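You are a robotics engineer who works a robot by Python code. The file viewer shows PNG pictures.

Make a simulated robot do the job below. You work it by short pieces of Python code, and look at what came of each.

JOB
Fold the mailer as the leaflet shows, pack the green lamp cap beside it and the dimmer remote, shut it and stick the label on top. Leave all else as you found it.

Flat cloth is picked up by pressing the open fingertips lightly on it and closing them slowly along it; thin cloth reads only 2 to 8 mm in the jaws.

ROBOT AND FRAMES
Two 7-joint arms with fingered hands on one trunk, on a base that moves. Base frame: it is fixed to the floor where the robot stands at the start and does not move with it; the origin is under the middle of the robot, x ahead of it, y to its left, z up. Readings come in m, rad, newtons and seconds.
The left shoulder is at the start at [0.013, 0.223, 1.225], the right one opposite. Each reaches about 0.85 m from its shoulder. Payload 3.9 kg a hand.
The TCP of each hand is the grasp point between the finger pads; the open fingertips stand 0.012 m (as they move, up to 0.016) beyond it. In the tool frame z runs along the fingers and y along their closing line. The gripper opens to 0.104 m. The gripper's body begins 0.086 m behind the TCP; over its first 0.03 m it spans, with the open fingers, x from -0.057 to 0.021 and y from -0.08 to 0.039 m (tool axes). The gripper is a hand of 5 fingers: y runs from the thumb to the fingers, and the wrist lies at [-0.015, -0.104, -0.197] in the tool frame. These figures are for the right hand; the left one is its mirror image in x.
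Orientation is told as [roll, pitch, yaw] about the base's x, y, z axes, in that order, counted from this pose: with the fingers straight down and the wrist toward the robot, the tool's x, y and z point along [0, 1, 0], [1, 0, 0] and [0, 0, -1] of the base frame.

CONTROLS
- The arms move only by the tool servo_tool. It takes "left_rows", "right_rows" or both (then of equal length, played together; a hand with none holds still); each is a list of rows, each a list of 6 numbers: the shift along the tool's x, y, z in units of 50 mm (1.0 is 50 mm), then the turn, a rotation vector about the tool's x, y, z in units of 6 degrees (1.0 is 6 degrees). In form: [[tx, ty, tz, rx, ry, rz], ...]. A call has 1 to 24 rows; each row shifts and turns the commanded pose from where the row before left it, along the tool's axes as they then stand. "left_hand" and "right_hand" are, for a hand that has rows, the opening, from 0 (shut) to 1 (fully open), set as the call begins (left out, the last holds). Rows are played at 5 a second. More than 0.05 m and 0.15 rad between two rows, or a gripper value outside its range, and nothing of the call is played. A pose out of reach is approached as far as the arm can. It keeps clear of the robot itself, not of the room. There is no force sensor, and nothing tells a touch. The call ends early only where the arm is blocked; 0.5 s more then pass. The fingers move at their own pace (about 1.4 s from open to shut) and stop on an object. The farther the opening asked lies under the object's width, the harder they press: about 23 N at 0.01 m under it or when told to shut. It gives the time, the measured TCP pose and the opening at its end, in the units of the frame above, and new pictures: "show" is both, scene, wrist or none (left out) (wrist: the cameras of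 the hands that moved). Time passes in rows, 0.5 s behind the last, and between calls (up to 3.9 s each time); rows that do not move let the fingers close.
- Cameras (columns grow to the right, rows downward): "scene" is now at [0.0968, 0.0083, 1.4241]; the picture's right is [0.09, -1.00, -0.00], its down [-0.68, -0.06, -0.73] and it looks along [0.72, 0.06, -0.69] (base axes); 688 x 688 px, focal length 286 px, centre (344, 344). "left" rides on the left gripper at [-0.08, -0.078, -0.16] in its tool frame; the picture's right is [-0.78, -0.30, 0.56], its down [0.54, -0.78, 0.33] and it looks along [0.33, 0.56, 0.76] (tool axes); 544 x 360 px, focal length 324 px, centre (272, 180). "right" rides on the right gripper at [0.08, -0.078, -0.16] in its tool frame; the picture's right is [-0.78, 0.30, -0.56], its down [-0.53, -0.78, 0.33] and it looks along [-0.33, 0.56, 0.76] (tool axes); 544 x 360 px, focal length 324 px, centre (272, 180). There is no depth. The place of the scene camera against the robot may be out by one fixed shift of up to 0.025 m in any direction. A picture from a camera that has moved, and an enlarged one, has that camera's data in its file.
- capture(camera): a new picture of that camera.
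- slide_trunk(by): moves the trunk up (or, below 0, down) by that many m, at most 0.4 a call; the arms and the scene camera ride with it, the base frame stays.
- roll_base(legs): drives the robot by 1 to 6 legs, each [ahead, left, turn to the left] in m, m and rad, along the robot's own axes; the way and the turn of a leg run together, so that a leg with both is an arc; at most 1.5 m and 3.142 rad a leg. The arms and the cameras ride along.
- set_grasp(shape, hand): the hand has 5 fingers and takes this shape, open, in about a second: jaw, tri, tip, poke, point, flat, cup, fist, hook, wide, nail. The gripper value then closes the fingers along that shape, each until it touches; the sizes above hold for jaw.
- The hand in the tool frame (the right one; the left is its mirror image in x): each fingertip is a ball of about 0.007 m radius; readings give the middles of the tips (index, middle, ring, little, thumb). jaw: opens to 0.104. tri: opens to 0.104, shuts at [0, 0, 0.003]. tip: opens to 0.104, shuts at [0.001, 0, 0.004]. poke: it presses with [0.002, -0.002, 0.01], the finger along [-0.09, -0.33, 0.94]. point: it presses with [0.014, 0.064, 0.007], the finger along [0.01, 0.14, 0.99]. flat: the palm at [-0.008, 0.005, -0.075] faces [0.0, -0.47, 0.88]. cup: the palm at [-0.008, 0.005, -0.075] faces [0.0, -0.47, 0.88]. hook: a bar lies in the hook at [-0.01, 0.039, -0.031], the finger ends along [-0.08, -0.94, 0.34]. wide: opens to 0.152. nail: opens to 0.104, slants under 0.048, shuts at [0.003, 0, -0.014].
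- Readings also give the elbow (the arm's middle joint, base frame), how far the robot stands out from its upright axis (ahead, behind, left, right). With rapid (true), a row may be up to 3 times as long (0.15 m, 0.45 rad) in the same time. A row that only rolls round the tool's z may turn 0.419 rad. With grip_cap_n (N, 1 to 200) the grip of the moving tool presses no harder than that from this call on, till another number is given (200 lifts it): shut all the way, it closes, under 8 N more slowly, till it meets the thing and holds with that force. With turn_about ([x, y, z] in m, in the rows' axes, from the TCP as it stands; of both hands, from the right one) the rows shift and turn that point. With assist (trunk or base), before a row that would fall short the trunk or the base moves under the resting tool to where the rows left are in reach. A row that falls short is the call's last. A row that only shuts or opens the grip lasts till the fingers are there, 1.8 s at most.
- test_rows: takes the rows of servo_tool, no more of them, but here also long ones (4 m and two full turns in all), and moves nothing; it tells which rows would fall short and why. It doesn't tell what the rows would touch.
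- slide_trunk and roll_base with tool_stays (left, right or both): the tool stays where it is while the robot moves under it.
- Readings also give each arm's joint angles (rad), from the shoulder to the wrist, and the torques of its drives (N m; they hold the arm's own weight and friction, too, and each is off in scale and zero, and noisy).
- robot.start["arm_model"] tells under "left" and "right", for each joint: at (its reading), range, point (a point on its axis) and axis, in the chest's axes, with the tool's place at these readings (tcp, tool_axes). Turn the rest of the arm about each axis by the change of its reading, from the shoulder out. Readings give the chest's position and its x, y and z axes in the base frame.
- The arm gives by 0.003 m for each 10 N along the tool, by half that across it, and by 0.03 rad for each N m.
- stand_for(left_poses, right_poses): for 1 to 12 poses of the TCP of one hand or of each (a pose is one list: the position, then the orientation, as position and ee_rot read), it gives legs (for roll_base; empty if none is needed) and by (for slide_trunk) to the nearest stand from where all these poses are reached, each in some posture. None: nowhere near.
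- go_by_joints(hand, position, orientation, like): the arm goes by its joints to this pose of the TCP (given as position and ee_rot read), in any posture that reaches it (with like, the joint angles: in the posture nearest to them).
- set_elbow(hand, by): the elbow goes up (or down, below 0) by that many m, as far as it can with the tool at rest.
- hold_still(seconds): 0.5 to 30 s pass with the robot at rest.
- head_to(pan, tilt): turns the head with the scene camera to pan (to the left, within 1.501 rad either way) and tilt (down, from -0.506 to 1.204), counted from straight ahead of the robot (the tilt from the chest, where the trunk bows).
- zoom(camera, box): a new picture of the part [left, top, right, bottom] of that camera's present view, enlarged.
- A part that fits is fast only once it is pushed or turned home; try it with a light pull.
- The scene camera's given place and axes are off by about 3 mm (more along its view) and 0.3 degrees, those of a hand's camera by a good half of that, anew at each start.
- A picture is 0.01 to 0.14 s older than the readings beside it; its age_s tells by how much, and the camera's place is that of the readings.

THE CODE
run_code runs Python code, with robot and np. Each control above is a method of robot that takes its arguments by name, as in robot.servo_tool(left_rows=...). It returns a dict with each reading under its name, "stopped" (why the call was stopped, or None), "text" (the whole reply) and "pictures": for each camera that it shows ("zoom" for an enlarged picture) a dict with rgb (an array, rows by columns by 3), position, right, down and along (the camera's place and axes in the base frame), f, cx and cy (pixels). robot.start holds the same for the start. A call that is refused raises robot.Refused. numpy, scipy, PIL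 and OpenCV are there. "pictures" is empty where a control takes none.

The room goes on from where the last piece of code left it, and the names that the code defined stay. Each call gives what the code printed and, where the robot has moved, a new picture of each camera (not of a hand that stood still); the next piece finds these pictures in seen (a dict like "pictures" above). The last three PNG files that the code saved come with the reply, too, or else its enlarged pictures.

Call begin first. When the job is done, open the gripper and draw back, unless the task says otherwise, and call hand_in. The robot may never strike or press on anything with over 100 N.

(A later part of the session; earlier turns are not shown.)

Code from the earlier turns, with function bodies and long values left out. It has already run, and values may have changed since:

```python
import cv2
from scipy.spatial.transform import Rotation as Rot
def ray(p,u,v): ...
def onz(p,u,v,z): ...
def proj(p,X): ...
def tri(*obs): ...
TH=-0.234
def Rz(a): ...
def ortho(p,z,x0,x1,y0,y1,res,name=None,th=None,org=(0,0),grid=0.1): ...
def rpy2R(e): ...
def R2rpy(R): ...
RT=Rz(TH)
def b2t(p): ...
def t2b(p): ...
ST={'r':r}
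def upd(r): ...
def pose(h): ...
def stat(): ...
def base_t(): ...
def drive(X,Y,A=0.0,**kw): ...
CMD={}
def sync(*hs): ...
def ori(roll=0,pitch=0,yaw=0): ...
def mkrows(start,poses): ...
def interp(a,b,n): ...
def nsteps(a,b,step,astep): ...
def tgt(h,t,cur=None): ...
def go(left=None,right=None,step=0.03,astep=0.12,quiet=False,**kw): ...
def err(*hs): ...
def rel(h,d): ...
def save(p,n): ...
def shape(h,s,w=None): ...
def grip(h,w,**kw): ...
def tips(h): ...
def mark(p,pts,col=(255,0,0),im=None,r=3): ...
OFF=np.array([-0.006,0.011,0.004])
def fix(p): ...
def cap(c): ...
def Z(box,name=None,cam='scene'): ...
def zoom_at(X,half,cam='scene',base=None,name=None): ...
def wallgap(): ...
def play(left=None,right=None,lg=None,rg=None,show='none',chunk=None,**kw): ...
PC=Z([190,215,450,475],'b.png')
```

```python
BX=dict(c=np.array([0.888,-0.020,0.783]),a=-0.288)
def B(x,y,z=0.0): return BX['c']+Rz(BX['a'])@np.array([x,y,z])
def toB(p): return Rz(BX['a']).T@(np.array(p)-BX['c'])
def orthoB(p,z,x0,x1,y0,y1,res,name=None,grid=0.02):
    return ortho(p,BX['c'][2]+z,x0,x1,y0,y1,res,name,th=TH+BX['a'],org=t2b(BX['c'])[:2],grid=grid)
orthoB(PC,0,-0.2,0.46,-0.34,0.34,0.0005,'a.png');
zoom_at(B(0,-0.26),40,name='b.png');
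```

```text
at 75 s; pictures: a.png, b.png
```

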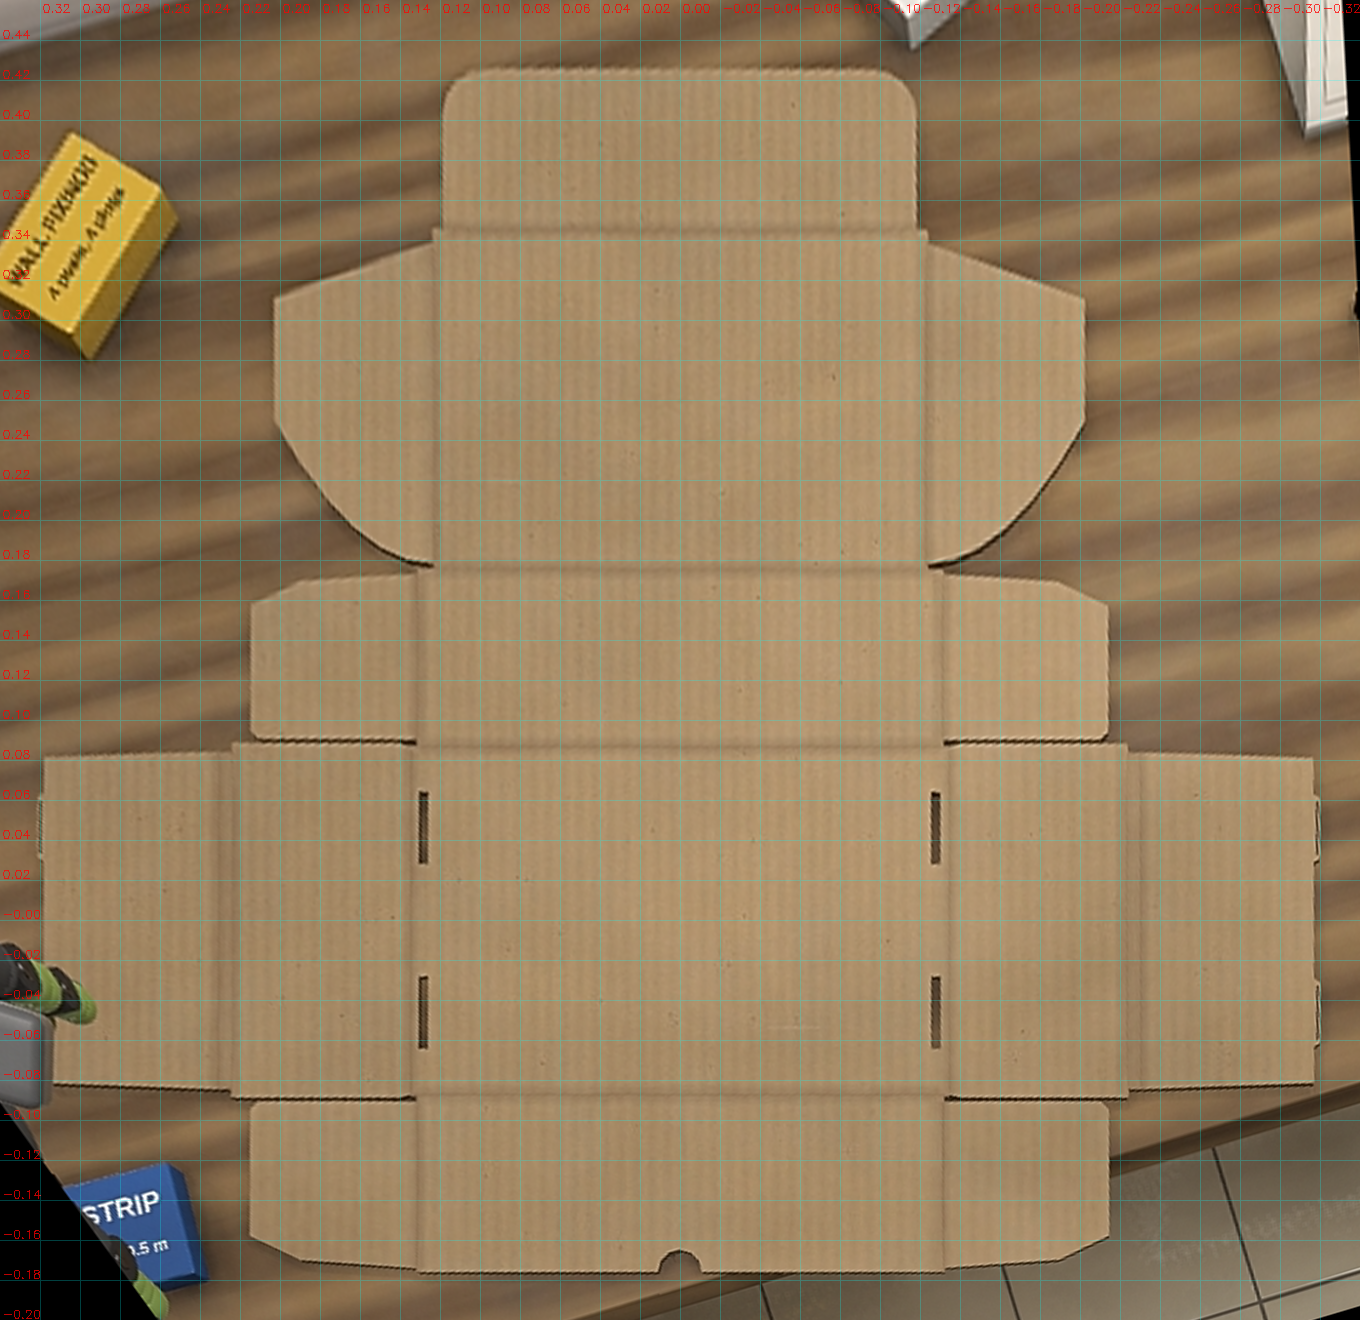

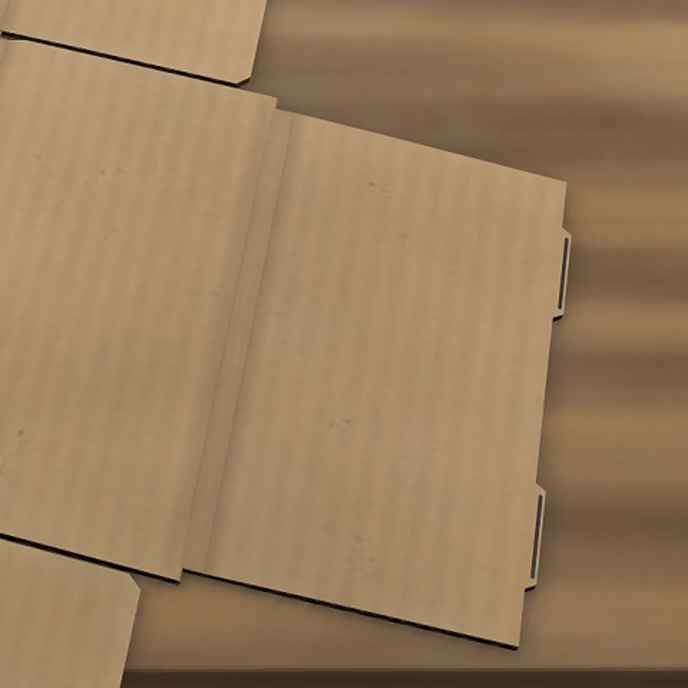

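```python
def ftd(h): return np.array(ST['r'][h+'_fingertips'])
yaw0=15
go(right=((0.86,-0.05,0.95),ori(0,0,yaw0)))
grip('right',0.85); play(right=[CMD['right']]*3)
c=B(0,-0.01)
go(right=((c[0],c[1],0.81),ori(0,0,yaw0)))
f0=ftd('right')
for z in (0.797,0.794,0.792,0.790):
    go(right=(c[0],c[1],z),quiet=True)
    print(z,pose('right')[0],tips('right')[:,2],((ftd('right')-f0)*1000).round(1)[[0,1,4]].tolist(),ST['r']['right_joint torques'])
```

```text
right at [ 0.8624 -0.0493  0.9518] err mm [2.4 0.7 1.8] deg [-0.4  0.1 -0. ] w 0.1029 elb [ 0.661 -0.375  1.122]
right at [ 0.8871 -0.0272  0.8108] err mm [1.9 2.4 0.8] deg [-0.4  0.1 -0. ] w 0.087 elb [ 0.642 -0.326  1.066]
0.797 [ 0.8875 -0.0294  0.797 ] [0.7937 0.7939 0.7965 0.8122 0.7943] [[0.0, 0.0, 0.0], [0.0, 0.0, 0.0], [0.0, 0.0, 0.0]] [15.62, -1.7, 3.75, 3.12, -0.76, -0.25, 0.11]
0.794 [ 0.8856 -0.0283  0.7946] [0.7913 0.7915 0.7941 0.8098 0.7919] [[0.0, 0.0, 0.0], [0.0, 0.0, 0.0], [0.0, 0.0, 0.0]] [14.83, -2.01, 4.62, 3.49, -0.7, -0.23, 0.08]
0.792 [ 0.887  -0.0297  0.7946] [0.7915 0.7917 0.7943 0.81   0.7916] [[0.0, 0.0, 0.0], [0.0, 0.0, 0.0], [0.0, 0.0, 0.0]] [13.04, -2.14, 3.61, 2.18, -0.47, -0.15, 0.04]
0.79 [ 0.8874 -0.0298  0.7945] [0.7916 0.7918 0.7944 0.8101 0.7913] [[0.0, 0.0, 0.0], [0.0, 0.0, 0.0], [0.0, 0.0, 0.0]] [12.24, -2.3, 2.99, 2.01, -0.12, -0.1, 0.07]
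at 85 s; pictures: scene, right
```

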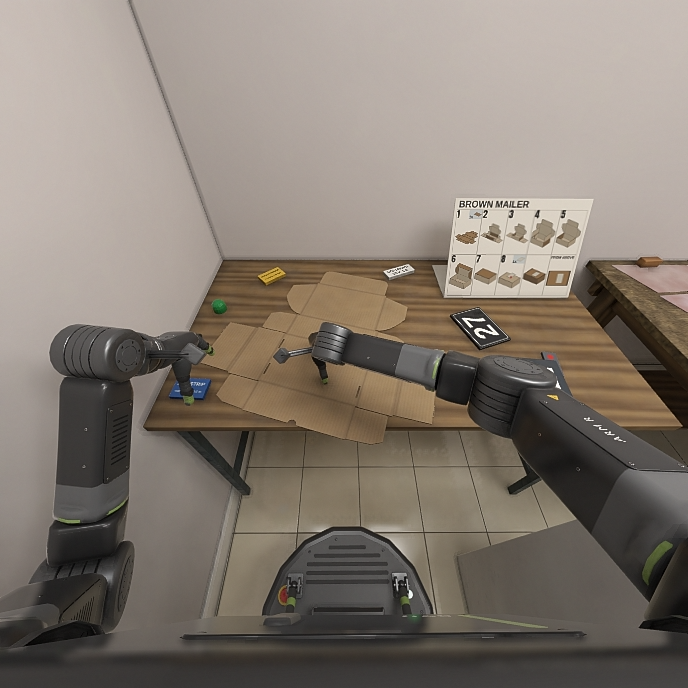

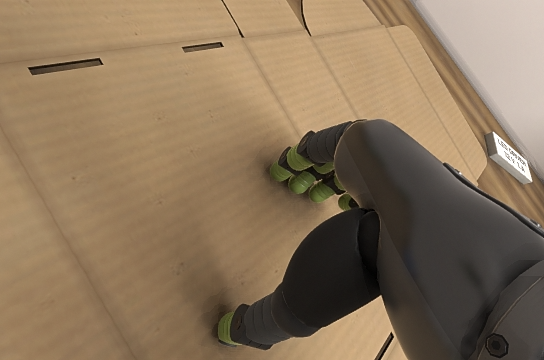

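```python
p0=CMD['right'][0].copy()
go(right=p0+[-0.03,-0.03,0],step=0.008)
go(right=p0+[-0.035,-0.07,0],step=0.008)
go(right=(p0+[-0.06,-0.07,0],ori(0,0,yaw0+16.5)),step=0.008,astep=0.03)
go(right=rel('right',[0,0,0.05]))
go(right=((0.78,-0.36,0.98),ori(0,0,0)))
PC=Z([200,215,470,485],'b.png')
im=ortho(PC,0.783,0.60,1.40,-0.48,0.40,0.0008,'a.png',grid=0.05);
```

```text
right at [ 0.8586 -0.0588  0.7945] err mm [3.5 0.8 4.5] deg [ 0.1 -0.8  0.2] w 0.0877 elb [ 0.631 -0.371  1.05 ]
right at [ 0.8509 -0.0974  0.7944] err mm [0.7 2.2 4.4] deg [ 0.1 -1.   0.4] w 0.0886 elb [ 0.623 -0.405  1.053]
right at [ 0.8295 -0.099   0.7941] err mm [4.3 0.6 4.1] deg [ 0.3 -0.7 -0.6] w 0.0853 elb [ 0.622 -0.434  1.065]
right at [ 0.8248 -0.098   0.8403] err mm [-0.4  1.6  0.3] deg [-0.   0.   0.1] w 0.0853 elb [ 0.632 -0.443  1.09 ]
right at [ 0.7812 -0.3569  0.9811] err mm [1.2 3.1 1.1] deg [-0.3  0.1 -0.2] w 0.0854 elb [ 0.501 -0.622  1.181]
at 95 s; pictures: scene, right, b.png, a.png
```

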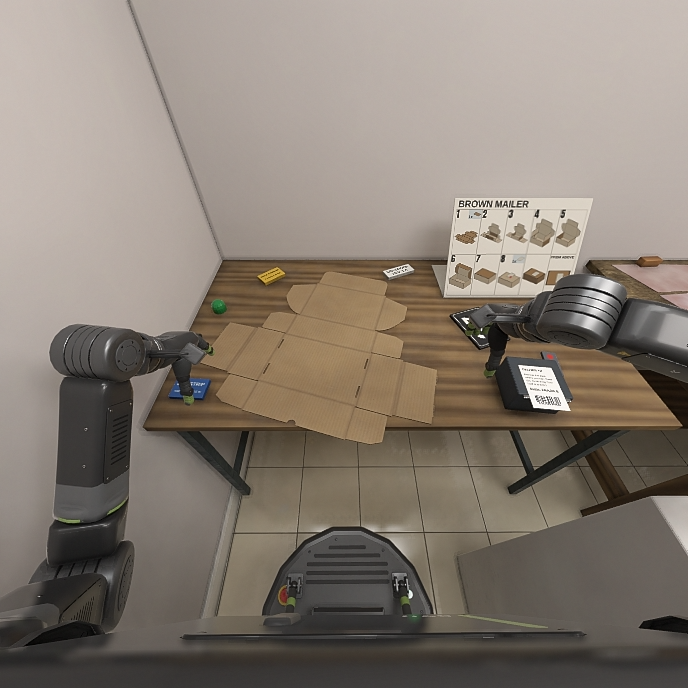

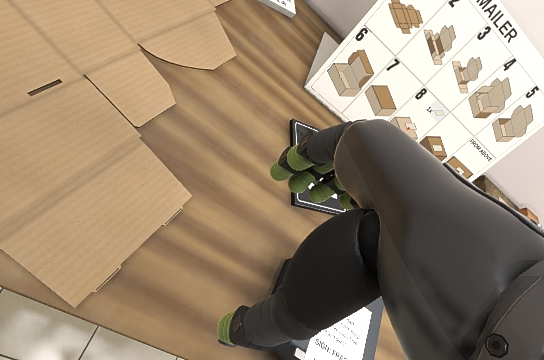

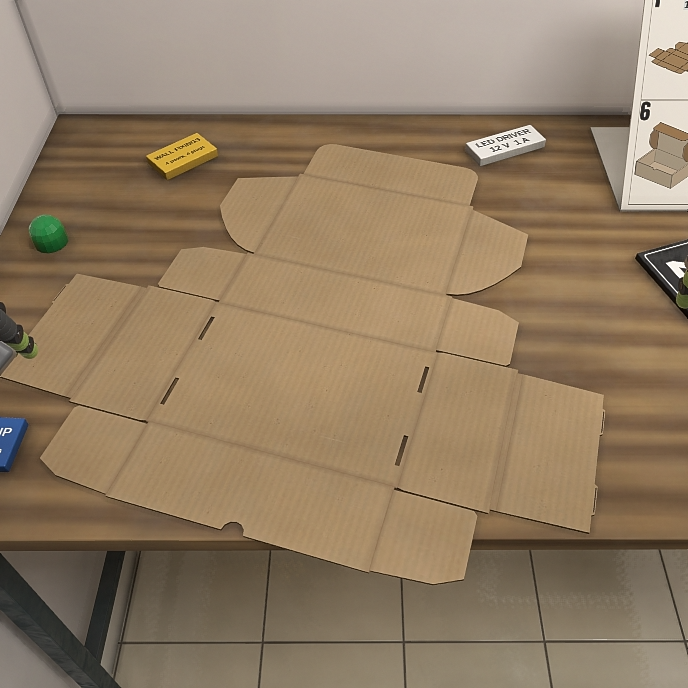

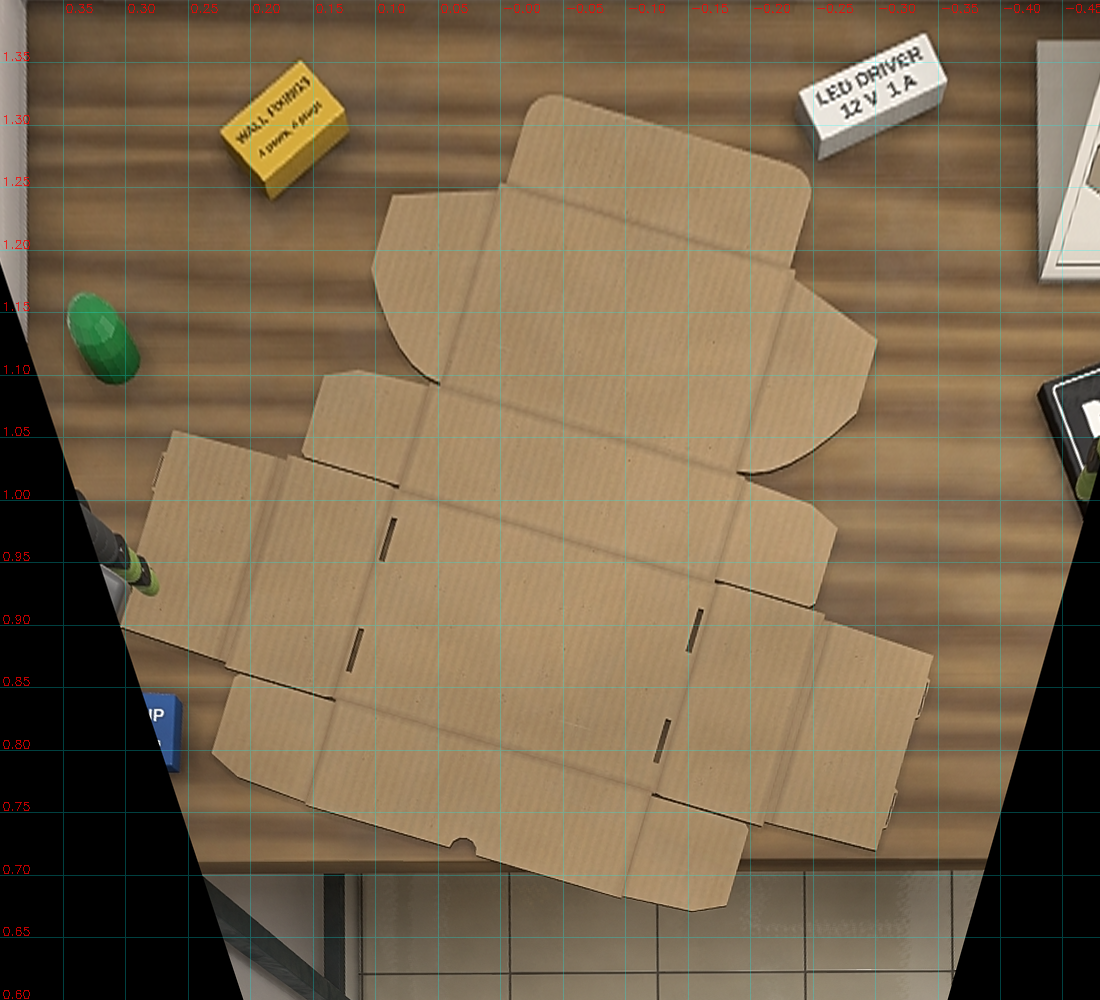

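```python
shape('right','flat',1)
print(ftd('right'))
Rf=ori(0,0,25)
def at(h,X,R,off): return (np.array(X,float)-R@np.array(off),R)
mid=ftd('right')[1]
go(right=at('right',B(0.06,-0.02,0.08),Rf,mid))
go(right=at('right',B(0.06,-0.02,0.02),Rf,mid))
for z in (0.012,0.008,0.005,0.002):
    go(right=at('right',B(0.06,-0.02,z),Rf,mid),quiet=True)
    print(z,((pose('right')[0]-CMD['right'][0])*1000).round(1),tips('right')[:,2],ftd('right')[1],ST['r']['right_joint torques'])
go(right=rel('right',[-0.02,-0.02,0]),step=0.005)
PC=Z([200,215,470,485])
im=ortho(PC,0.783,0.60,1.40,-0.48,0.40,0.0012,'a.png',grid=0.05);
```

```text
[[ 0.0119  0.0961 -0.0241]
 [-0.0109  0.1065 -0.0201]
 [-0.0336  0.0994 -0.0247]
 [-0.0539  0.0732 -0.0329]
 [ 0.0419  0.0562 -0.0468]]
right at [ 0.8385 -0.0896  0.8417] err mm [-0.2  1.7 -1.2] deg [-0.3  0.  -0.1] w 0.0961 elb [ 0.637 -0.426  1.085]
right at [ 0.8372 -0.0894  0.7827] err mm [-1.5  1.9 -0.2] deg [ 0.1  0.  -0.1] w 0.0961 elb [ 0.625 -0.415  1.061]
0.012 [-0.5 -0.7 -0.4] [0.7986 0.7936 0.7997 0.8073 0.8216] [-0.0112  0.106  -0.0191] [14.11, -0.37, 5.27, 2.95, -0.72, -0.24, 0.07]
0.008 [-1.3 -0.9  0.3] [0.7951 0.7901 0.7962 0.804  0.8181] [-0.0112  0.106  -0.0191] [14.62, -0.45, 5.21, 2.74, -0.66, -0.34, -0.04]
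0.005 [-0.1  1.   0.5] [0.7934 0.7895 0.7945 0.802  0.816 ] [-0.0107  0.1061 -0.0201] [12.47, 0.33, 4.17, 3.69, -0.37, -0.08, 0.04]
0.002 [-0.3  0.8  0. ] [0.7899 0.7879 0.791  0.7985 0.8125] [-0.0108  0.108  -0.022 ] [12.56, 0.55, 4.49, 3.06, -0.39, -0.16, 0.05]
right at [ 0.82   -0.1092  0.7663] err mm [1.3 2.1 1.4] deg [ 0.2 -0.6  0.1] w 0.0961 elb [ 0.614 -0.434  1.052]
at 105 s; pictures: scene, right, a.png
```

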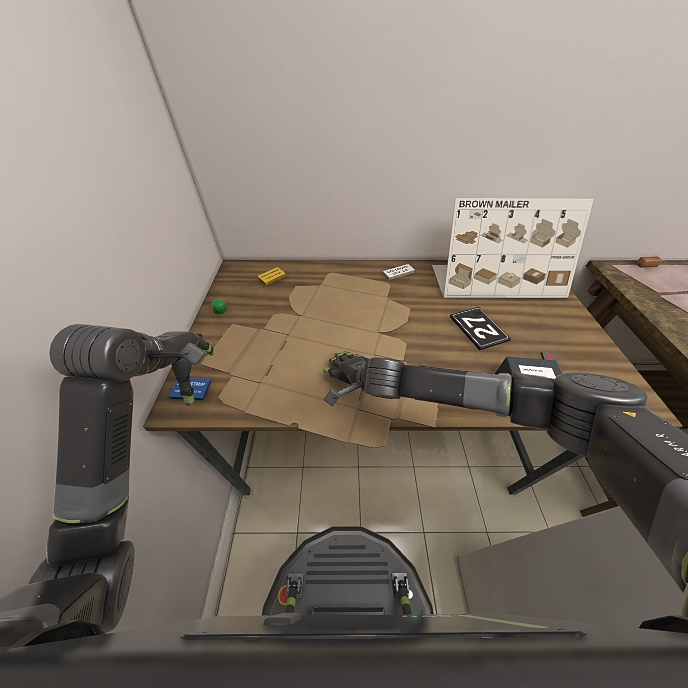

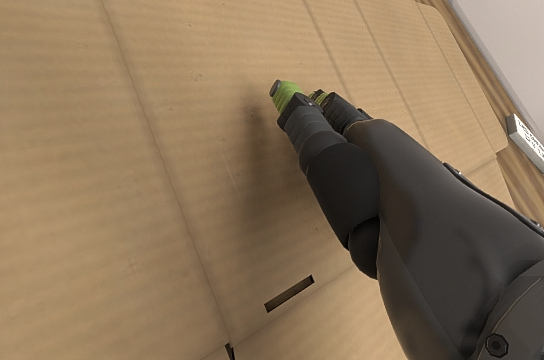

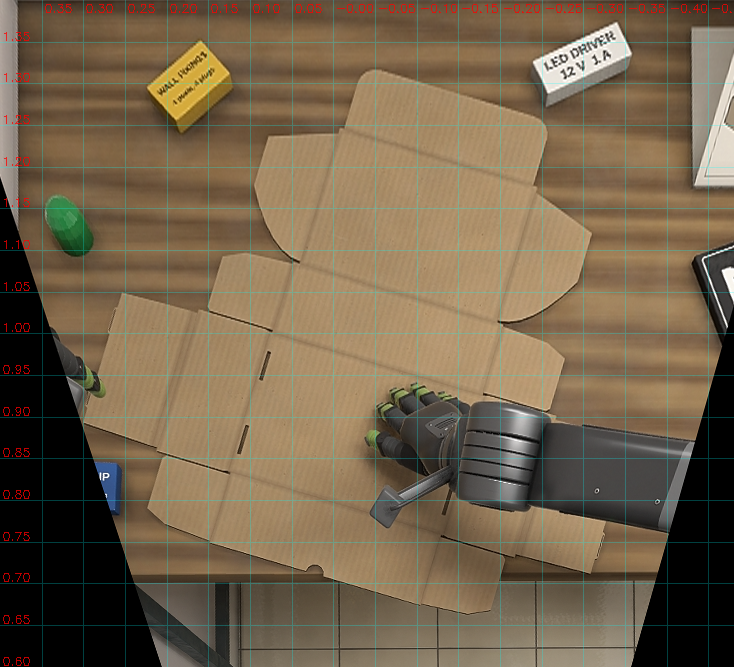

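```python
go(right=rel('right',[-0.025,-0.025,0]),step=0.003)
go(right=rel('right',[0,0,0.05]))
go(right=((0.76,-0.33,0.96),ori(0,0,0)))
PC=Z([200,215,470,485])
im=ortho(PC,0.783,0.60,1.40,-0.48,0.40,0.001,'a.png',grid=0.05);
```

```text
right at [ 0.7954 -0.1338  0.768 ] err mm [1.7 2.5 3.1] deg [ 0.2 -0.6  0.1] w 0.0961 elb [ 0.599 -0.462  1.052]
right at [ 0.7952 -0.1374  0.8146] err mm [ 1.5 -1.  -0.3] deg [ 0.1 -0.  -0. ] w 0.0961 elb [ 0.609 -0.474  1.076]
right at [ 0.7579 -0.3297  0.9626] err mm [-2.1  0.3  2.6] deg [-0.2 -0.1 -0. ] w 0.0961 elb [ 0.515 -0.608  1.169]
at 112 s; pictures: scene, right, a.png
```

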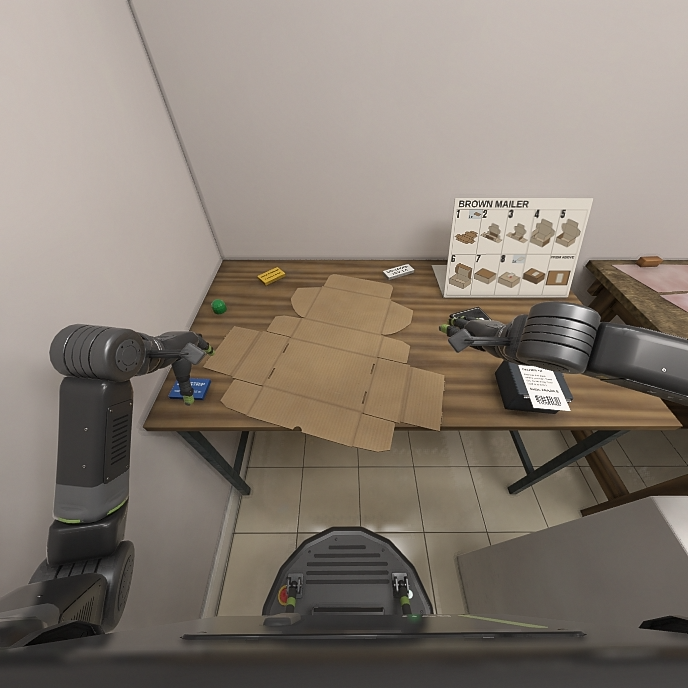

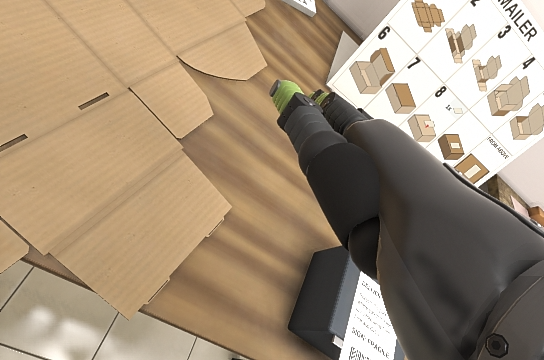

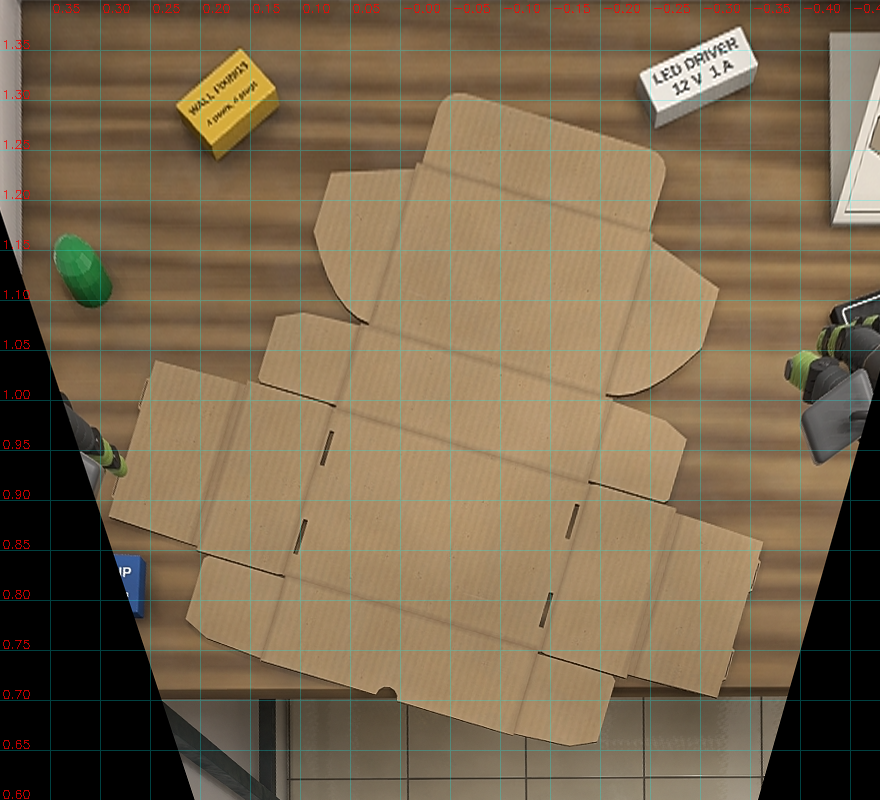

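```python
BX=dict(c=np.array([0.871,-0.0365,0.783]),a=-0.288)
def Rax(ax,deg): return Rot.from_rotvec(np.array(ax,float)*np.radians(deg)).as_matrix()
ANG=dict(F=0,K=0,FL=0,FR=0,KL=0,KR=0,SL=0,SR=0,PL=0,PR=0,IL=0,IR=0,D=0,DL=0,DR=0,T=0)
# name:(parent, hinge point, hinge axis, outline in flat coords)
PAN={'floor':(None,None,None,[(-.0875,-.135),(.0875,-.135),(.0875,.135),(-.0875,.135)]),
 'F':('floor',(-.0875,0),(0,1,0),[(-.0875,-.132),(-.176,-.132),(-.176,.132),(-.0875,.132)]),
 'K':('floor',(.0875,0),(0,-1,0),[(.0875,-.132),(.1755,-.132),(.1755,.132),(.0875,.132)]),
 'D':('K',(.1755,0),(0,-1,0),[(.1755,-.1235),(.345,-.1235),(.345,.1235),(.1755,.1235)]),
 'T':('D',(.345,0),(0,-1,0),[(.345,-.118),(.408,-.118),(.421,-.113),(.426,-.1),(.426,.1),(.421,.113),(.408,.118),(.345,.118)])}
for s,n in ((1,'L'),(-1,'R')):
    PAN['F'+n]=('F',(0,s*.132),(s,0,0),[(-.091,s*.132),(-.091,s*.2145),(-.158,s*.2145),(-.170,s*.19),(-.174,s*.132)])
    PAN['K'+n]=('K',(0,s*.132),(s,0,0),[(.091,s*.132),(.091,s*.2145),(.158,s*.2145),(.170,s*.19),(.174,s*.132)])
    PAN['S'+n]=('floor',(0,s*.135),(s,0,0),[(-.089,s*.135),(-.089,s*.2245),(.089,s*.2245),(.089,s*.135)])
    PAN['P'+n]=('S'+n,(0,s*.2245),(s,0,0),[(-.084,s*.2245),(-.084,s*.231),(.084,s*.231),(.084,s*.2245)])
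    PAN['I'+n]=('P'+n,(0,s*.231),(s,0,0),[(-.084,s*.231),(-.082,s*.317),(.082,s*.317),(.084,s*.231)])
    PAN['D'+n]=('D',(0,s*.1235),(s,0,0),[(.178,s*.1235),(.183,s*.143),(.2,s*.165),(.222,s*.184),(.25,s*.2025),(.311,s*.2025),(.338,s*.1235)])
def pT(n,A):
    par,hp,ax,_=PAN[n]
    if par is None: return np.eye(3),np.zeros(3)
    R,t=pT(par,A); h=np.array([hp[0],hp[1],0.]); Rl=Rax(ax,A[n])
    return R@Rl, R@(h-Rl@h)+t
def PP(n,x,y,z=0.0,**kw):
    A=dict(ANG,**kw); R,t=pT(n,A); return B(*(R@np.array([x,y,z])+t))
def wire(p,name=None,only=None,im=None,col=(255,0,0),**kw):
    im=p['rgb'].copy() if im is None else im
    for n in (only or PAN):
        P3=[t2b(PP(n,x,y,**kw)) for x,y in PAN[n][3]]
        if min((q-p['position'])@np.array(p['along']) for q in P3)<0.02: continue
        pts=np.array([proj(p,q) for q in P3])
        cv2.polylines(im,[np.round((pts-.5)*16).astype(np.int32)],True,col,1,cv2.LINE_AA,4)
    if name: save(im,name)
    return im
shape('left','poke')
POKE={'left':np.array([-0.0028,0.0001,0.003]),'right':np.array([0.0028,0.0001,0.003])}
Rl=ori(0,0,-65)
go(left=at('left',B(0.0,0.06,0.12),Rl,POKE['left']))
go(left=at('left',B(0.0,0.06,0.025),Rl,POKE['left']))
print(ftd('left'))
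for z in (0.012,0.008,0.005,0.002):
    go(left=at('left',B(0.0,0.06,z),Rl,POKE['left']),quiet=True)
    print(z,((pose('left')[0]-CMD['left'][0])*1000).round(1),tips('left')[0],ftd('left')[0],ST['r']['left_joint torques'])
mid=np.array([-0.011,0.106,-0.019])
Rf=ori(0,0,0)
go(right=at('right',B(-0.23,-0.09,0.10),Rf,mid))
go(right=at('right',B(-0.21,-0.09,-0.035),Rf,mid))
stat()
wire(Z([200,215,470,485]),'a.png');
```

```text
left at [0.8941 0.0219 0.9037] err mm [ 3.5 -0.4 -2.3] deg [-0.2 -0.1 -0. ] w 0.0001 elb [0.582 0.187 1.005]
left at [0.8917 0.0217 0.8103] err mm [ 1.1 -0.6 -0.7] deg [-0.1  0.1 -0. ] w 0.0001 elb [0.566 0.184 0.985]
[[-0.0017  0.0004  0.0027]
 [ 0.0091 -0.0034 -0.0466]
 [ 0.0249 -0.007  -0.057 ]
 [ 0.0377 -0.0082 -0.061 ]
 [-0.0054 -0.0027 -0.0408]]
0.012 [ 1.5 -0.2  0. ] [0.8907 0.0211 0.7953] [-0.0017  0.0004  0.0027] [14.16, 1.4, 1.55, 6.6, 0.47, 0.49, 0.02]
0.008 [0.9 0.7 0.3] [0.8901 0.0219 0.7916] [-0.0017  0.0004  0.0027] [13.64, 1.81, 1.44, 6.23, 0.5, 0.37, -0.02]
0.005 [1.2 0.4 3. ] [0.8897 0.0215 0.7914] [-0.0023  0.0002  0.0026] [12.25, 1.23, 0.81, 4.42, -0.03, 0.29, -0.15]
0.002 [ 2.3 -0.6  5.5] [0.8897 0.0212 0.7906] [-0.003  -0.0009  0.0029] [8.77, 2.33, -0.09, 3.19, -0.39, -0.14, -0.08]
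right at [ 0.5568 -0.0863  0.8775] err mm [ 37.9 -39.9  13.5] deg [-0.2  0.2  0.1] w 0.0961 elb [ 0.663 -0.316  1.113]
right at [ 0.5718 -0.0884  0.751 ] err mm [ 33.7 -36.3  22. ] deg [-0.5 -3.3 -0.1] w 0.0961 elb [ 0.642 -0.309  1.068]
left p [0.8907 0.0247 0.7934] rpy [  0.2  -0.6 -64.9] w 0.0001 poke elb [0.562 0.182 0.981] q [0.667, 0.218, -0.368, 1.086, 0.923, -1.269, -0.986]
right p [ 0.5718 -0.0884  0.751 ] rpy [-0.5 -3.3 -0.1] w 0.0961 flat elb [ 0.642 -0.309  1.068] q [1.122, -0.014, -2.323, 1.99, -2.827, 1.707, -0.731]
base [ 0.3406 -0.1017] 0.008 chest [ 0.3097 -0.1052  1.2252] t 127.7 out [0.617, 0.344, 0.355, 0.287] trunk [-0.34, 0.051]
at 128 s; pictures: scene, right, left, a.png
```

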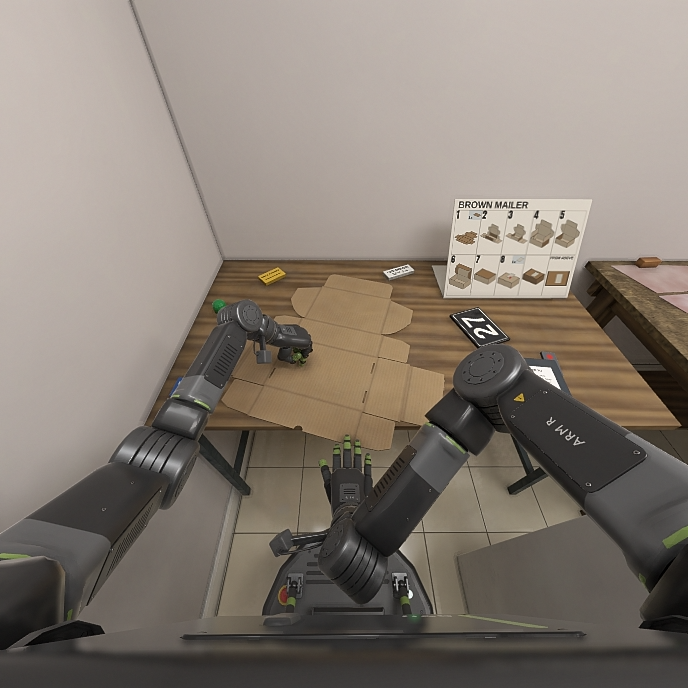

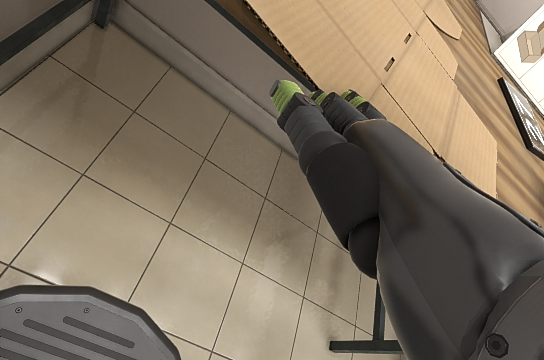

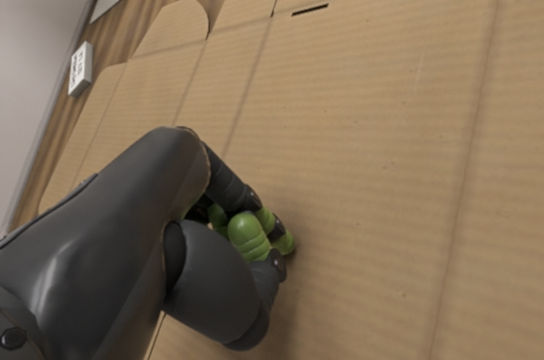

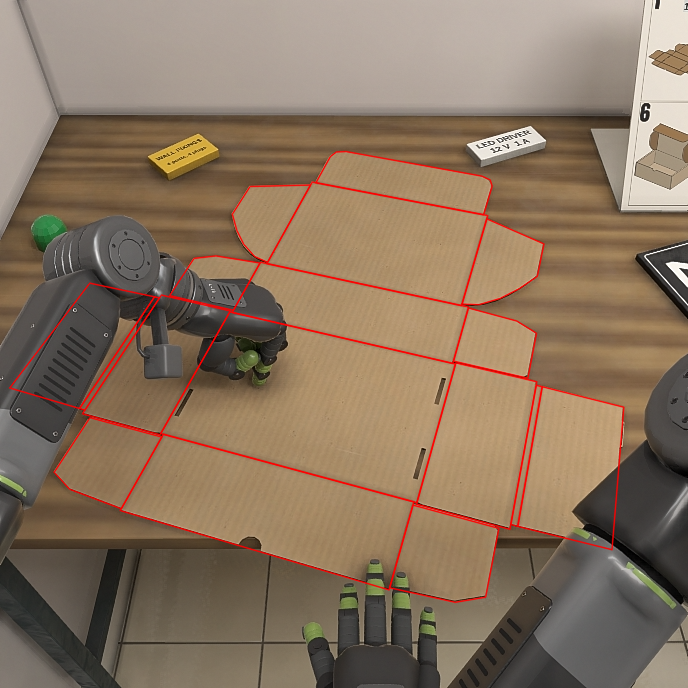

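```python
print(ST['r']['text']); print(tips('right'))
sync('right')
go(right=rel('right',[0.0,0,0.05]))
print(ST['r']['text'][:300])
```

```text
time_s: 127.7
left_position: [0.8722, -0.1825, 0.7934]
left_ee_rot: [0.004, -0.01, -1.367]
left_width: 0.0001
left_shape: poke
left_fingertips: [[-0.0021, 0.0018, 0.0028], [0.0091, -0.0034, -0.0466], [0.0249, -0.007, -0.057], [0.0377, -0.0082, -0.061], [-0.0054, -0.0027, -0.0408]]
left_joint angles: [0.667, 0.218, -0.368, 1.086, 0.923, -1.269, -0.986]
left_joint torques: [9.24, 0.7, -0.52, 3.73, -0.01, -0.21, -0.02]
left_elbow: [0.5893, 0.0468, 0.9813]
right_position: [0.5357, -0.2186, 0.751]
right_ee_rot: [-0.009, -0.057, -0.235]
right_width: 0.0961
right_shape: flat
right_fingertips: [[0.0119, 0.0961, -0.0241], [-0.0118, 0.1142, -0.0304], [-0.0326, 0.1029, -0.0311], [-0.0559, 0.0727, -0.0332], [0.0408, 0.0568, -0.0471]]
right_joint angles: [1.122, -0.014, -2.323, 1.99, -2.827, 1.707, -0.731]
right_joint torques: [7.04, 1.12, 1.3, -0.26, 0.69, -0.92, 0.01]
right_elbow: [0.5524, -0.4494, 1.0677]
right joints allow a turn about the tool's z of: [5.236, -0.349]
trunk travel left (down, up): [-0.34, 0.051]
robot x, y, heading: [0.3077, -0.1779, -0.226]
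stands out: [0.617, 0.344, 0.355, 0.287]
chest position: [0.2769, -0.1741, 1.2252]
chest axes: [[0.9736, -0.2279, -0.0088], [0.2279, 0.9737, -0.0011], [0.0088, -0.001, 1.0]]
head pan, tilt: [-0.002, 0.852]
[[ 0.6664 -0.0764  0.7804]
 [ 0.6841 -0.1001  0.788 ]
 [ 0.6727 -0.1208  0.7882]
 [ 0.6424 -0.1441  0.7888]
 [ 0.6259 -0.0473  0.8009]]
right at [ 0.5759 -0.0896  0.7942] err mm [ 4.1 -1.2 -6.8] deg [0.3 3.3 0.1] w 0.0961 elb [ 0.656 -0.322  1.096]
time_s: 128.6
left_position: [0.8732, -0.1834, 0.7938]
left_ee_rot: [0.0, -0.01, -1.368]
left_width: 0.0001
left_shape: poke
left_fingertips: [[-0.0022, 0.0012, 0.0028], [0.0091, -0.0034, -0.0466], [0.0249, -0.007, -0.057], [0.0377, -0.0082, -0.061], [-0.0054, -0.0027, -0.0408]]
left_joint angles: [
at 129 s; pictures: scene, right
```

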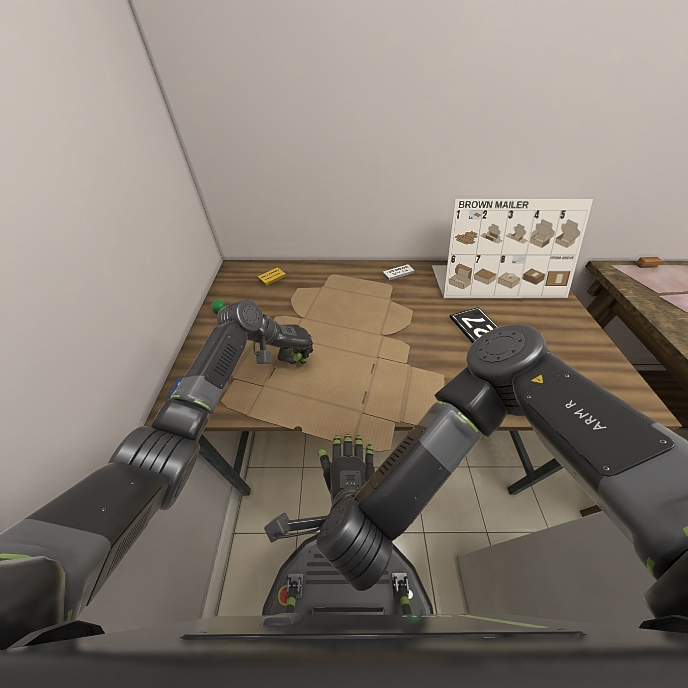

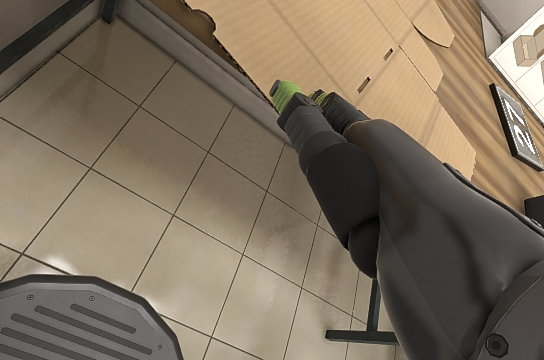

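```python
AM=robot.start['arm_model']
def fk(h,q,full=False):
    m=AM[h]; R=np.eye(3); t=np.zeros(3); pts=[]
    for i in range(7):
        p=np.array(m['point'][i]); a=np.array(m['axis'][i]); a=a/np.linalg.norm(a)
        pts.append(R@p+t)
        Rl=Rot.from_rotvec(a*(q[i]-m['at'][i])).as_matrix()
        t=R@(p-Rl@p)+t; R=R@Rl
    P=R@np.array(m['tcp'])+t; RR=R@np.array(m['tool_axes']).T
    return (P,RR,np.array(pts)) if full else (P,RR)
def chest(d=(0,0,0),da=0):
    r=ST['r']; return b2t(r['chest position'])+np.array(d), Rz(da)@RT.T@np.array(r['chest axes']).T
for h in ('left','right'):
    c,C=chest(); P,RR,pts=fk(h,ST['r'][h+'_joint angles'],True)
    print(h,c+C@P,pose(h)[0],Rot.from_matrix((C@RR).T@pose(h)[1]).magnitude()); print((pts@C.T+c).round(3))
sync('right')
t=robot.test_rows(right_rows=mkrows(CMD['right'],[at('right',B(-0.23,-0.09,0.10),ori(0,0,0),mid)]))
print(t.keys()); print(t['text'])
t=robot.test_rows(right_rows=mkrows(CMD['right'],[at('right',B(-0.2,-0.12,0.10),ori(0,0,35),mid)]))
print({k:v for k,v in t.items()})
```

```text
left [0.8913 0.0252 0.794 ] [0.8919 0.0241 0.7938] 0.0006581687178931712
[[0.352 0.05  1.226]
 [0.352 0.119 1.225]
 [0.41  0.141 1.149]
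 [0.562 0.184 0.982]
 [0.66  0.171 0.972]
 [0.86  0.128 0.99 ]
 [0.874 0.098 0.947]]
right [ 0.5761 -0.0877  0.7944] [ 0.5759 -0.0896  0.7942] 0.0018888853435722393
[[ 0.353 -0.258  1.226]
 [ 0.354 -0.327  1.226]
 [ 0.445 -0.33   1.19 ]
 [ 0.655 -0.32   1.095]
 [ 0.606 -0.245  1.054]
 [ 0.472 -0.102  0.992]
 [ 0.505 -0.102  0.948]]
dict_keys(['stopped', 'text', 'right hand would fall short', 'right fingertips at the last pose, as now bent (base frame)', 'pictures'])
right hand would fall short: row 1 (row 1: the arm would meet the robot's body; short by 0.047 m and 0.0 rad; the last pose is in reach with the trunk moved by 0.05 m; with assist the robot looks for a place from which the rows are in reach)
right fingertips at the last pose, as now bent (base frame): [[0.589, -0.177, 0.887], [0.59, -0.201, 0.879], [0.579, -0.221, 0.886], [0.552, -0.237, 0.896], [0.558, -0.139, 0.91]]
{'stopped': None, 'text': 'right hand would fall short: row 1 (row 1: joint 3, 5 at its end (1 is at the shoulder); short by 0.017 m and 0.122 rad; the last pose is in reach with the trunk moved by 0.05 m; with assist the robot looks for a place from which the rows are in reach)\nright fingertips at the last pose, as now bent (base frame): [[0.587, -0.224, 0.886], [0.601, -0.243, 0.878], [0.604, -0.266, 0.885], [0.591, -0.295, 0.896], [0.54, -0.212, 0.909]]', 'right hand would fall short': 'row 1 (row 1: joint 3, 5 at its end (1 is at the shoulder); short by 0.017 m and 0.122 rad; the last pose is in reach with the trunk moved by 0.05 m; with assist the robot looks for a place from which the rows are in reach)', 'right fingertips at the last pose, as now bent (base frame)': [[0.587, -0.224, 0.886], [0.601, -0.243, 0.878], [0.604, -0.266, 0.885], [0.591, -0.295, 0.896], [0.54, -0.212, 0.909]], 'pictures':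 {}}
at 129 s; pictures: scene
```

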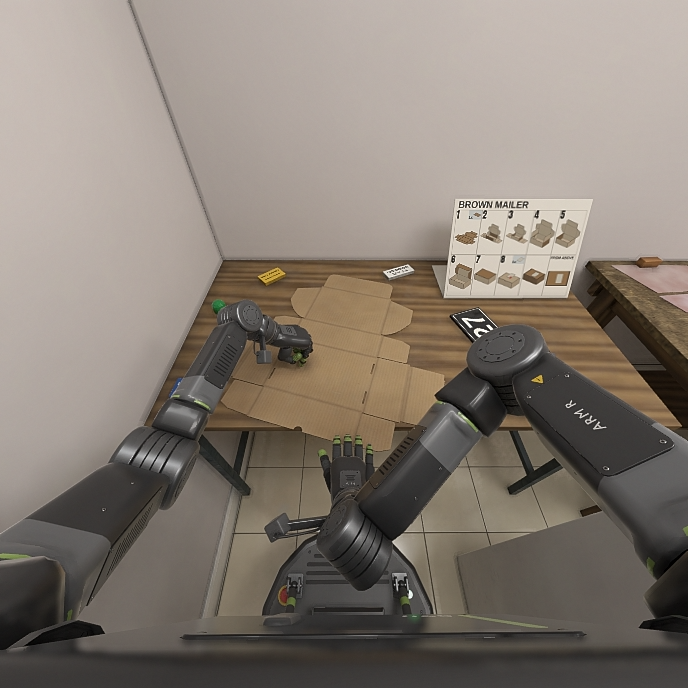

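```python
STD={'stopped','text','time_s','pictures','trunk travel left (down, up)','robot x, y, heading','stands out','chest position','chest axes','head pan, tilt'}
def extra(r): return {k:v for k,v in r.items() if k not in STD and not k.startswith(('left_','right_')) and 'joints allow' not in k}
def test(left=None,right=None):
    P={h:list(v) for h,v in (('left',left),('right',right)) if v}
    n=max(len(v) for v in P.values())
    for h in P: P[h]+= [P[h][-1]]*(n-len(P[h]))
    idx=list(range(n)) if n<=24 else sorted(set(np.linspace(0,n-1,24).round().astype(int)))
    t=robot.test_rows(**{h+'_rows':mkrows(CMD[h],[P[h][i] for i in idx]) for h in P})
    bad={k:v for k,v in t.items() if 'fall short' in k and v and not str(v).startswith('no')}
    return bad
def play(left=None,right=None,lg=None,rg=None,show='none',chunk=None,check=True,**kw):
    P={h:list(v) for h,v in (('left',left),('right',right)) if v}
    if lg is not None and 'left' not in P: P['left']=[CMD['left']]
    if rg is not None and 'right' not in P: P['right']=[CMD['right']]
    n=max(len(v) for v in P.values())
    for h in P: P[h]+= [P[h][-1]]*(n-len(P[h]))
    if check:
        bad=test(**P)
        if bad: print(bad); raise RuntimeError('would fall short')
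    i=0
    while i<n:
        m=chunk or 24
        if 'left' in P and chunk is None:
            lim=max(0.03,wallgap()*1.2); s=0; prev=CMD['left']; m=0
            for q in P['left'][i:i+24]:
                s+=np.linalg.norm(q[0]-prev[0])+0.25*Rot.from_matrix(prev[1].T@q[1]).magnitude(); prev=q
                if s>lim and m>0: break
                m+=1
        a=dict(kw)
        for h in P: a[h+'_rows']=mkrows(CMD[h],P[h][i:i+m])
        if lg is not None: a['left_hand']=float(lg)
        if rg is not None: a['right_hand']=float(rg)
        if show!='none' and i+m>=n: a['show']=show
        r=upd(robot.servo_tool(**a))
        if r.get('stopped'):
            sync(*P.keys()); stat(); raise RuntimeError('stopped')
        e=extra(r)
        if e:
            print('NOTE',e)
            if any('short' in (str(k)+str(v)) for k,v in e.items()):
                sync(*P.keys()); raise RuntimeError('fell short')
        for h in P: CMD[h]=P[h][i:i+m][-1]
        i+=m
        if 'left' in P and wallgap()<0.035:
            print('elbow near wall',wallgap()); upd(robot.set_elbow(hand='left',by=-0.03)); print(' ->',wallgap())
            if wallgap()<0.025: raise RuntimeError('elbow near wall')
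    return r
print(robot.test_rows(right_rows=mkrows(CMD['right'],[(np.array([0.66,-0.15,0.92]),ori(0,0,0))])))
def gj(h,p,R,like):
    r=upd(robot.go_by_joints(hand=h,position=[float(v) for v in t2b(p)],orientation=[float(v) for v in R2rpy(RT@R)],like=[float(v) for v in like]))
    print(extra(r)); sync(h); return r
go(right=((0.68,-0.15,0.93),ori(0,0,0)))
go(right=((0.80,-0.30,1.08),ori(0,-10,0)))
stat()
```

```text
{'stopped': None, 'text': 'every row is in reach\nright fingertips at the last pose, as now bent (base frame): [[0.702, -0.31, 0.942], [0.703, -0.334, 0.934], [0.692, -0.354, 0.941], [0.665, -0.37, 0.952], [0.671, -0.273, 0.965]]', 'every row is in reach': '', 'right fingertips at the last pose, as now bent (base frame)': [[0.702, -0.31, 0.942], [0.703, -0.334, 0.934], [0.692, -0.354, 0.941], [0.665, -0.37, 0.952], [0.671, -0.273, 0.965]], 'pictures': {}}
right at [ 0.6797 -0.1502  0.929 ] err mm [-0.3 -0.2 -1. ] deg [-0.2  0.2  0. ] w 0.0961 elb [ 0.663 -0.436  1.231]
right at [ 0.7997 -0.3023  1.0788] err mm [-0.3 -2.3 -1.2] deg [ 0.2  0.  -0. ] w 0.0961 elb [ 0.541 -0.588  1.299]
left p [0.8919 0.0242 0.7938] rpy [  0.1  -0.3 -65. ] w 0.0001 poke elb [0.562 0.182 0.981] q [0.665, 0.218, -0.368, 1.087, 0.925, -1.272, -0.986]
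right p [ 0.7997 -0.3023  1.0788] rpy [  0.2 -10.   -0.1] w 0.0961 flat elb [ 0.541 -0.588  1.299] q [1.991, 0.977, -1.939, 2.243, -2.232, 1.204, -1.698]
base [ 0.3407 -0.1017] 0.008 chest [ 0.3126 -0.1068  1.2258] t 134.0 out [0.618, 0.342, 0.354, 0.555] trunk [-0.34, 0.051]
at 134 s; pictures: scene, right
```

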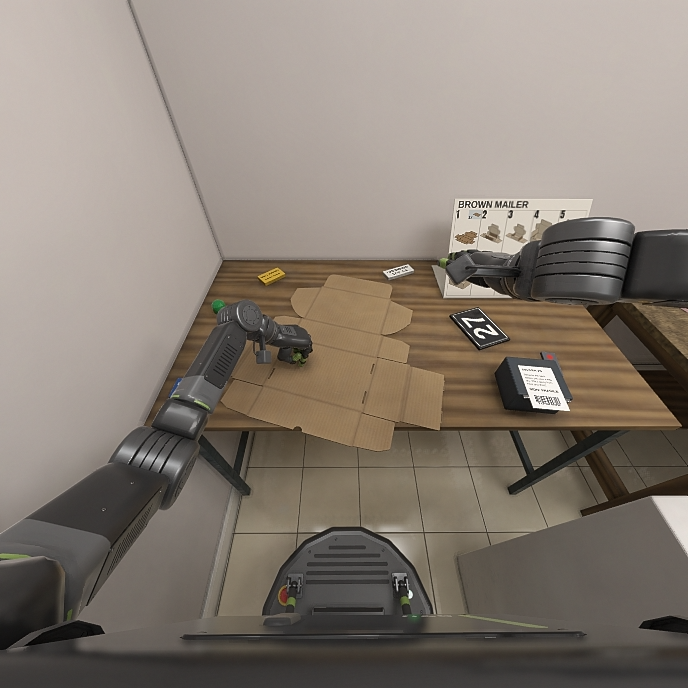

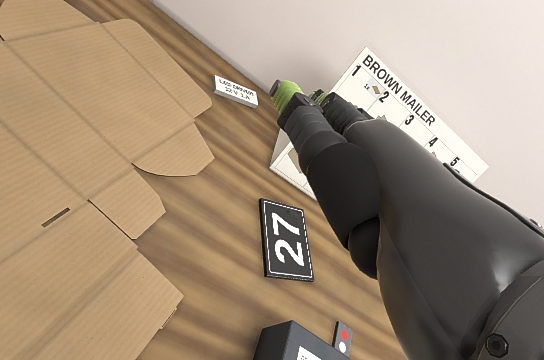

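```python
from scipy.optimize import least_squares
def ik(h,p,R,q0,ch=None,wq=0.01,elb=None):
    c,C=ch or chest(); lo,hi=np.array(AM[h]['range']).T
    pc=C.T@(np.array(p)-c); Rc=C.T@R
    def f(q):
        P,RR,pts=fk(h,q,True)
        e=[(P-pc)*10,Rot.from_matrix(RR.T@Rc).as_rotvec()*2,wq*(q-np.array(q0))]
        if elb is not None: e.append(0.1*(c+C@pts[3]-np.array(elb)))
        return np.concatenate(e)
    s=least_squares(f,np.clip(q0,lo+0.06,hi-0.06),bounds=(lo+0.05,hi-0.05))
    P,RR,pts=fk(h,s.x,True)
    return s.x,np.linalg.norm(P-pc),Rot.from_matrix(RR.T@Rc).magnitude(),pts@C.T+c
def show_ik(h,pR,q0=None,ch=None,**kw):
    q,e,ea,pts=ik(h,pR[0],pR[1],q0 if q0 is not None else ST['r'][h+'_joint angles'],ch,**kw)
    print(h,'q',q.round(2),'err',round(e,4),round(ea,3),'elbow',pts[3].round(3),'wrist',pts[5].round(3)); return q
QN=[0.5,0.7,-0.6,2.0,0.5,-1.4,0.6]
tp=(np.array([0.85,-0.30,1.10]),ori(0,-35,10))
q=show_ik('right',tp,QN)
for yaw in (0,15,30):
    show_ik('right',at('right',B(-0.19,-0.09,-0.03),ori(0,0,yaw),mid),QN)
gj('right',*tp,q); stat()
```

```text
right q [ 0.57  0.73 -0.41  2.26  0.35 -1.22  0.65] err 0.0 0.0 elbow [ 0.503 -0.541  1.024] wrist [ 0.657 -0.349  1.202]
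right q [ 0.04  0.16 -1.27  1.88 -0.54 -1.54  1.24] err 0.0 0.0 elbow [ 0.368 -0.362  0.9  ] wrist [ 0.453 -0.073  0.931]
right q [ 0.    0.31 -1.2   2.01 -0.43 -1.35  0.99] err 0.0 0.0 elbow [ 0.359 -0.411  0.908] wrist [ 0.461 -0.127  0.931]
right q [ 0.01  0.45 -1.12  2.07 -0.22 -1.16  0.72] err 0.0 0.0 elbow [ 0.363 -0.456  0.923] wrist [ 0.483 -0.177  0.931]
{}
left p [0.8923 0.0241 0.7941] rpy [  0.1  -0.5 -64.9] w 0.0001 poke elb [0.563 0.18  0.981] q [0.667, 0.222, -0.37, 1.091, 0.927, -1.272, -0.983]
right p [ 0.85   -0.3001  1.0996] rpy [ -0.1 -35.   10. ] w 0.0961 flat elb [ 0.51  -0.596  1.113] q [0.888, 1.007, -0.845, 2.267, 0.347, -1.101, 1.025]
base [ 0.3407 -0.1017] 0.008 chest [ 0.3143 -0.1076  1.2247] t 139.6 out [0.618, 0.343, 0.355, 0.568] trunk [-0.34, 0.051]
at 140 s; pictures: scene, right
```

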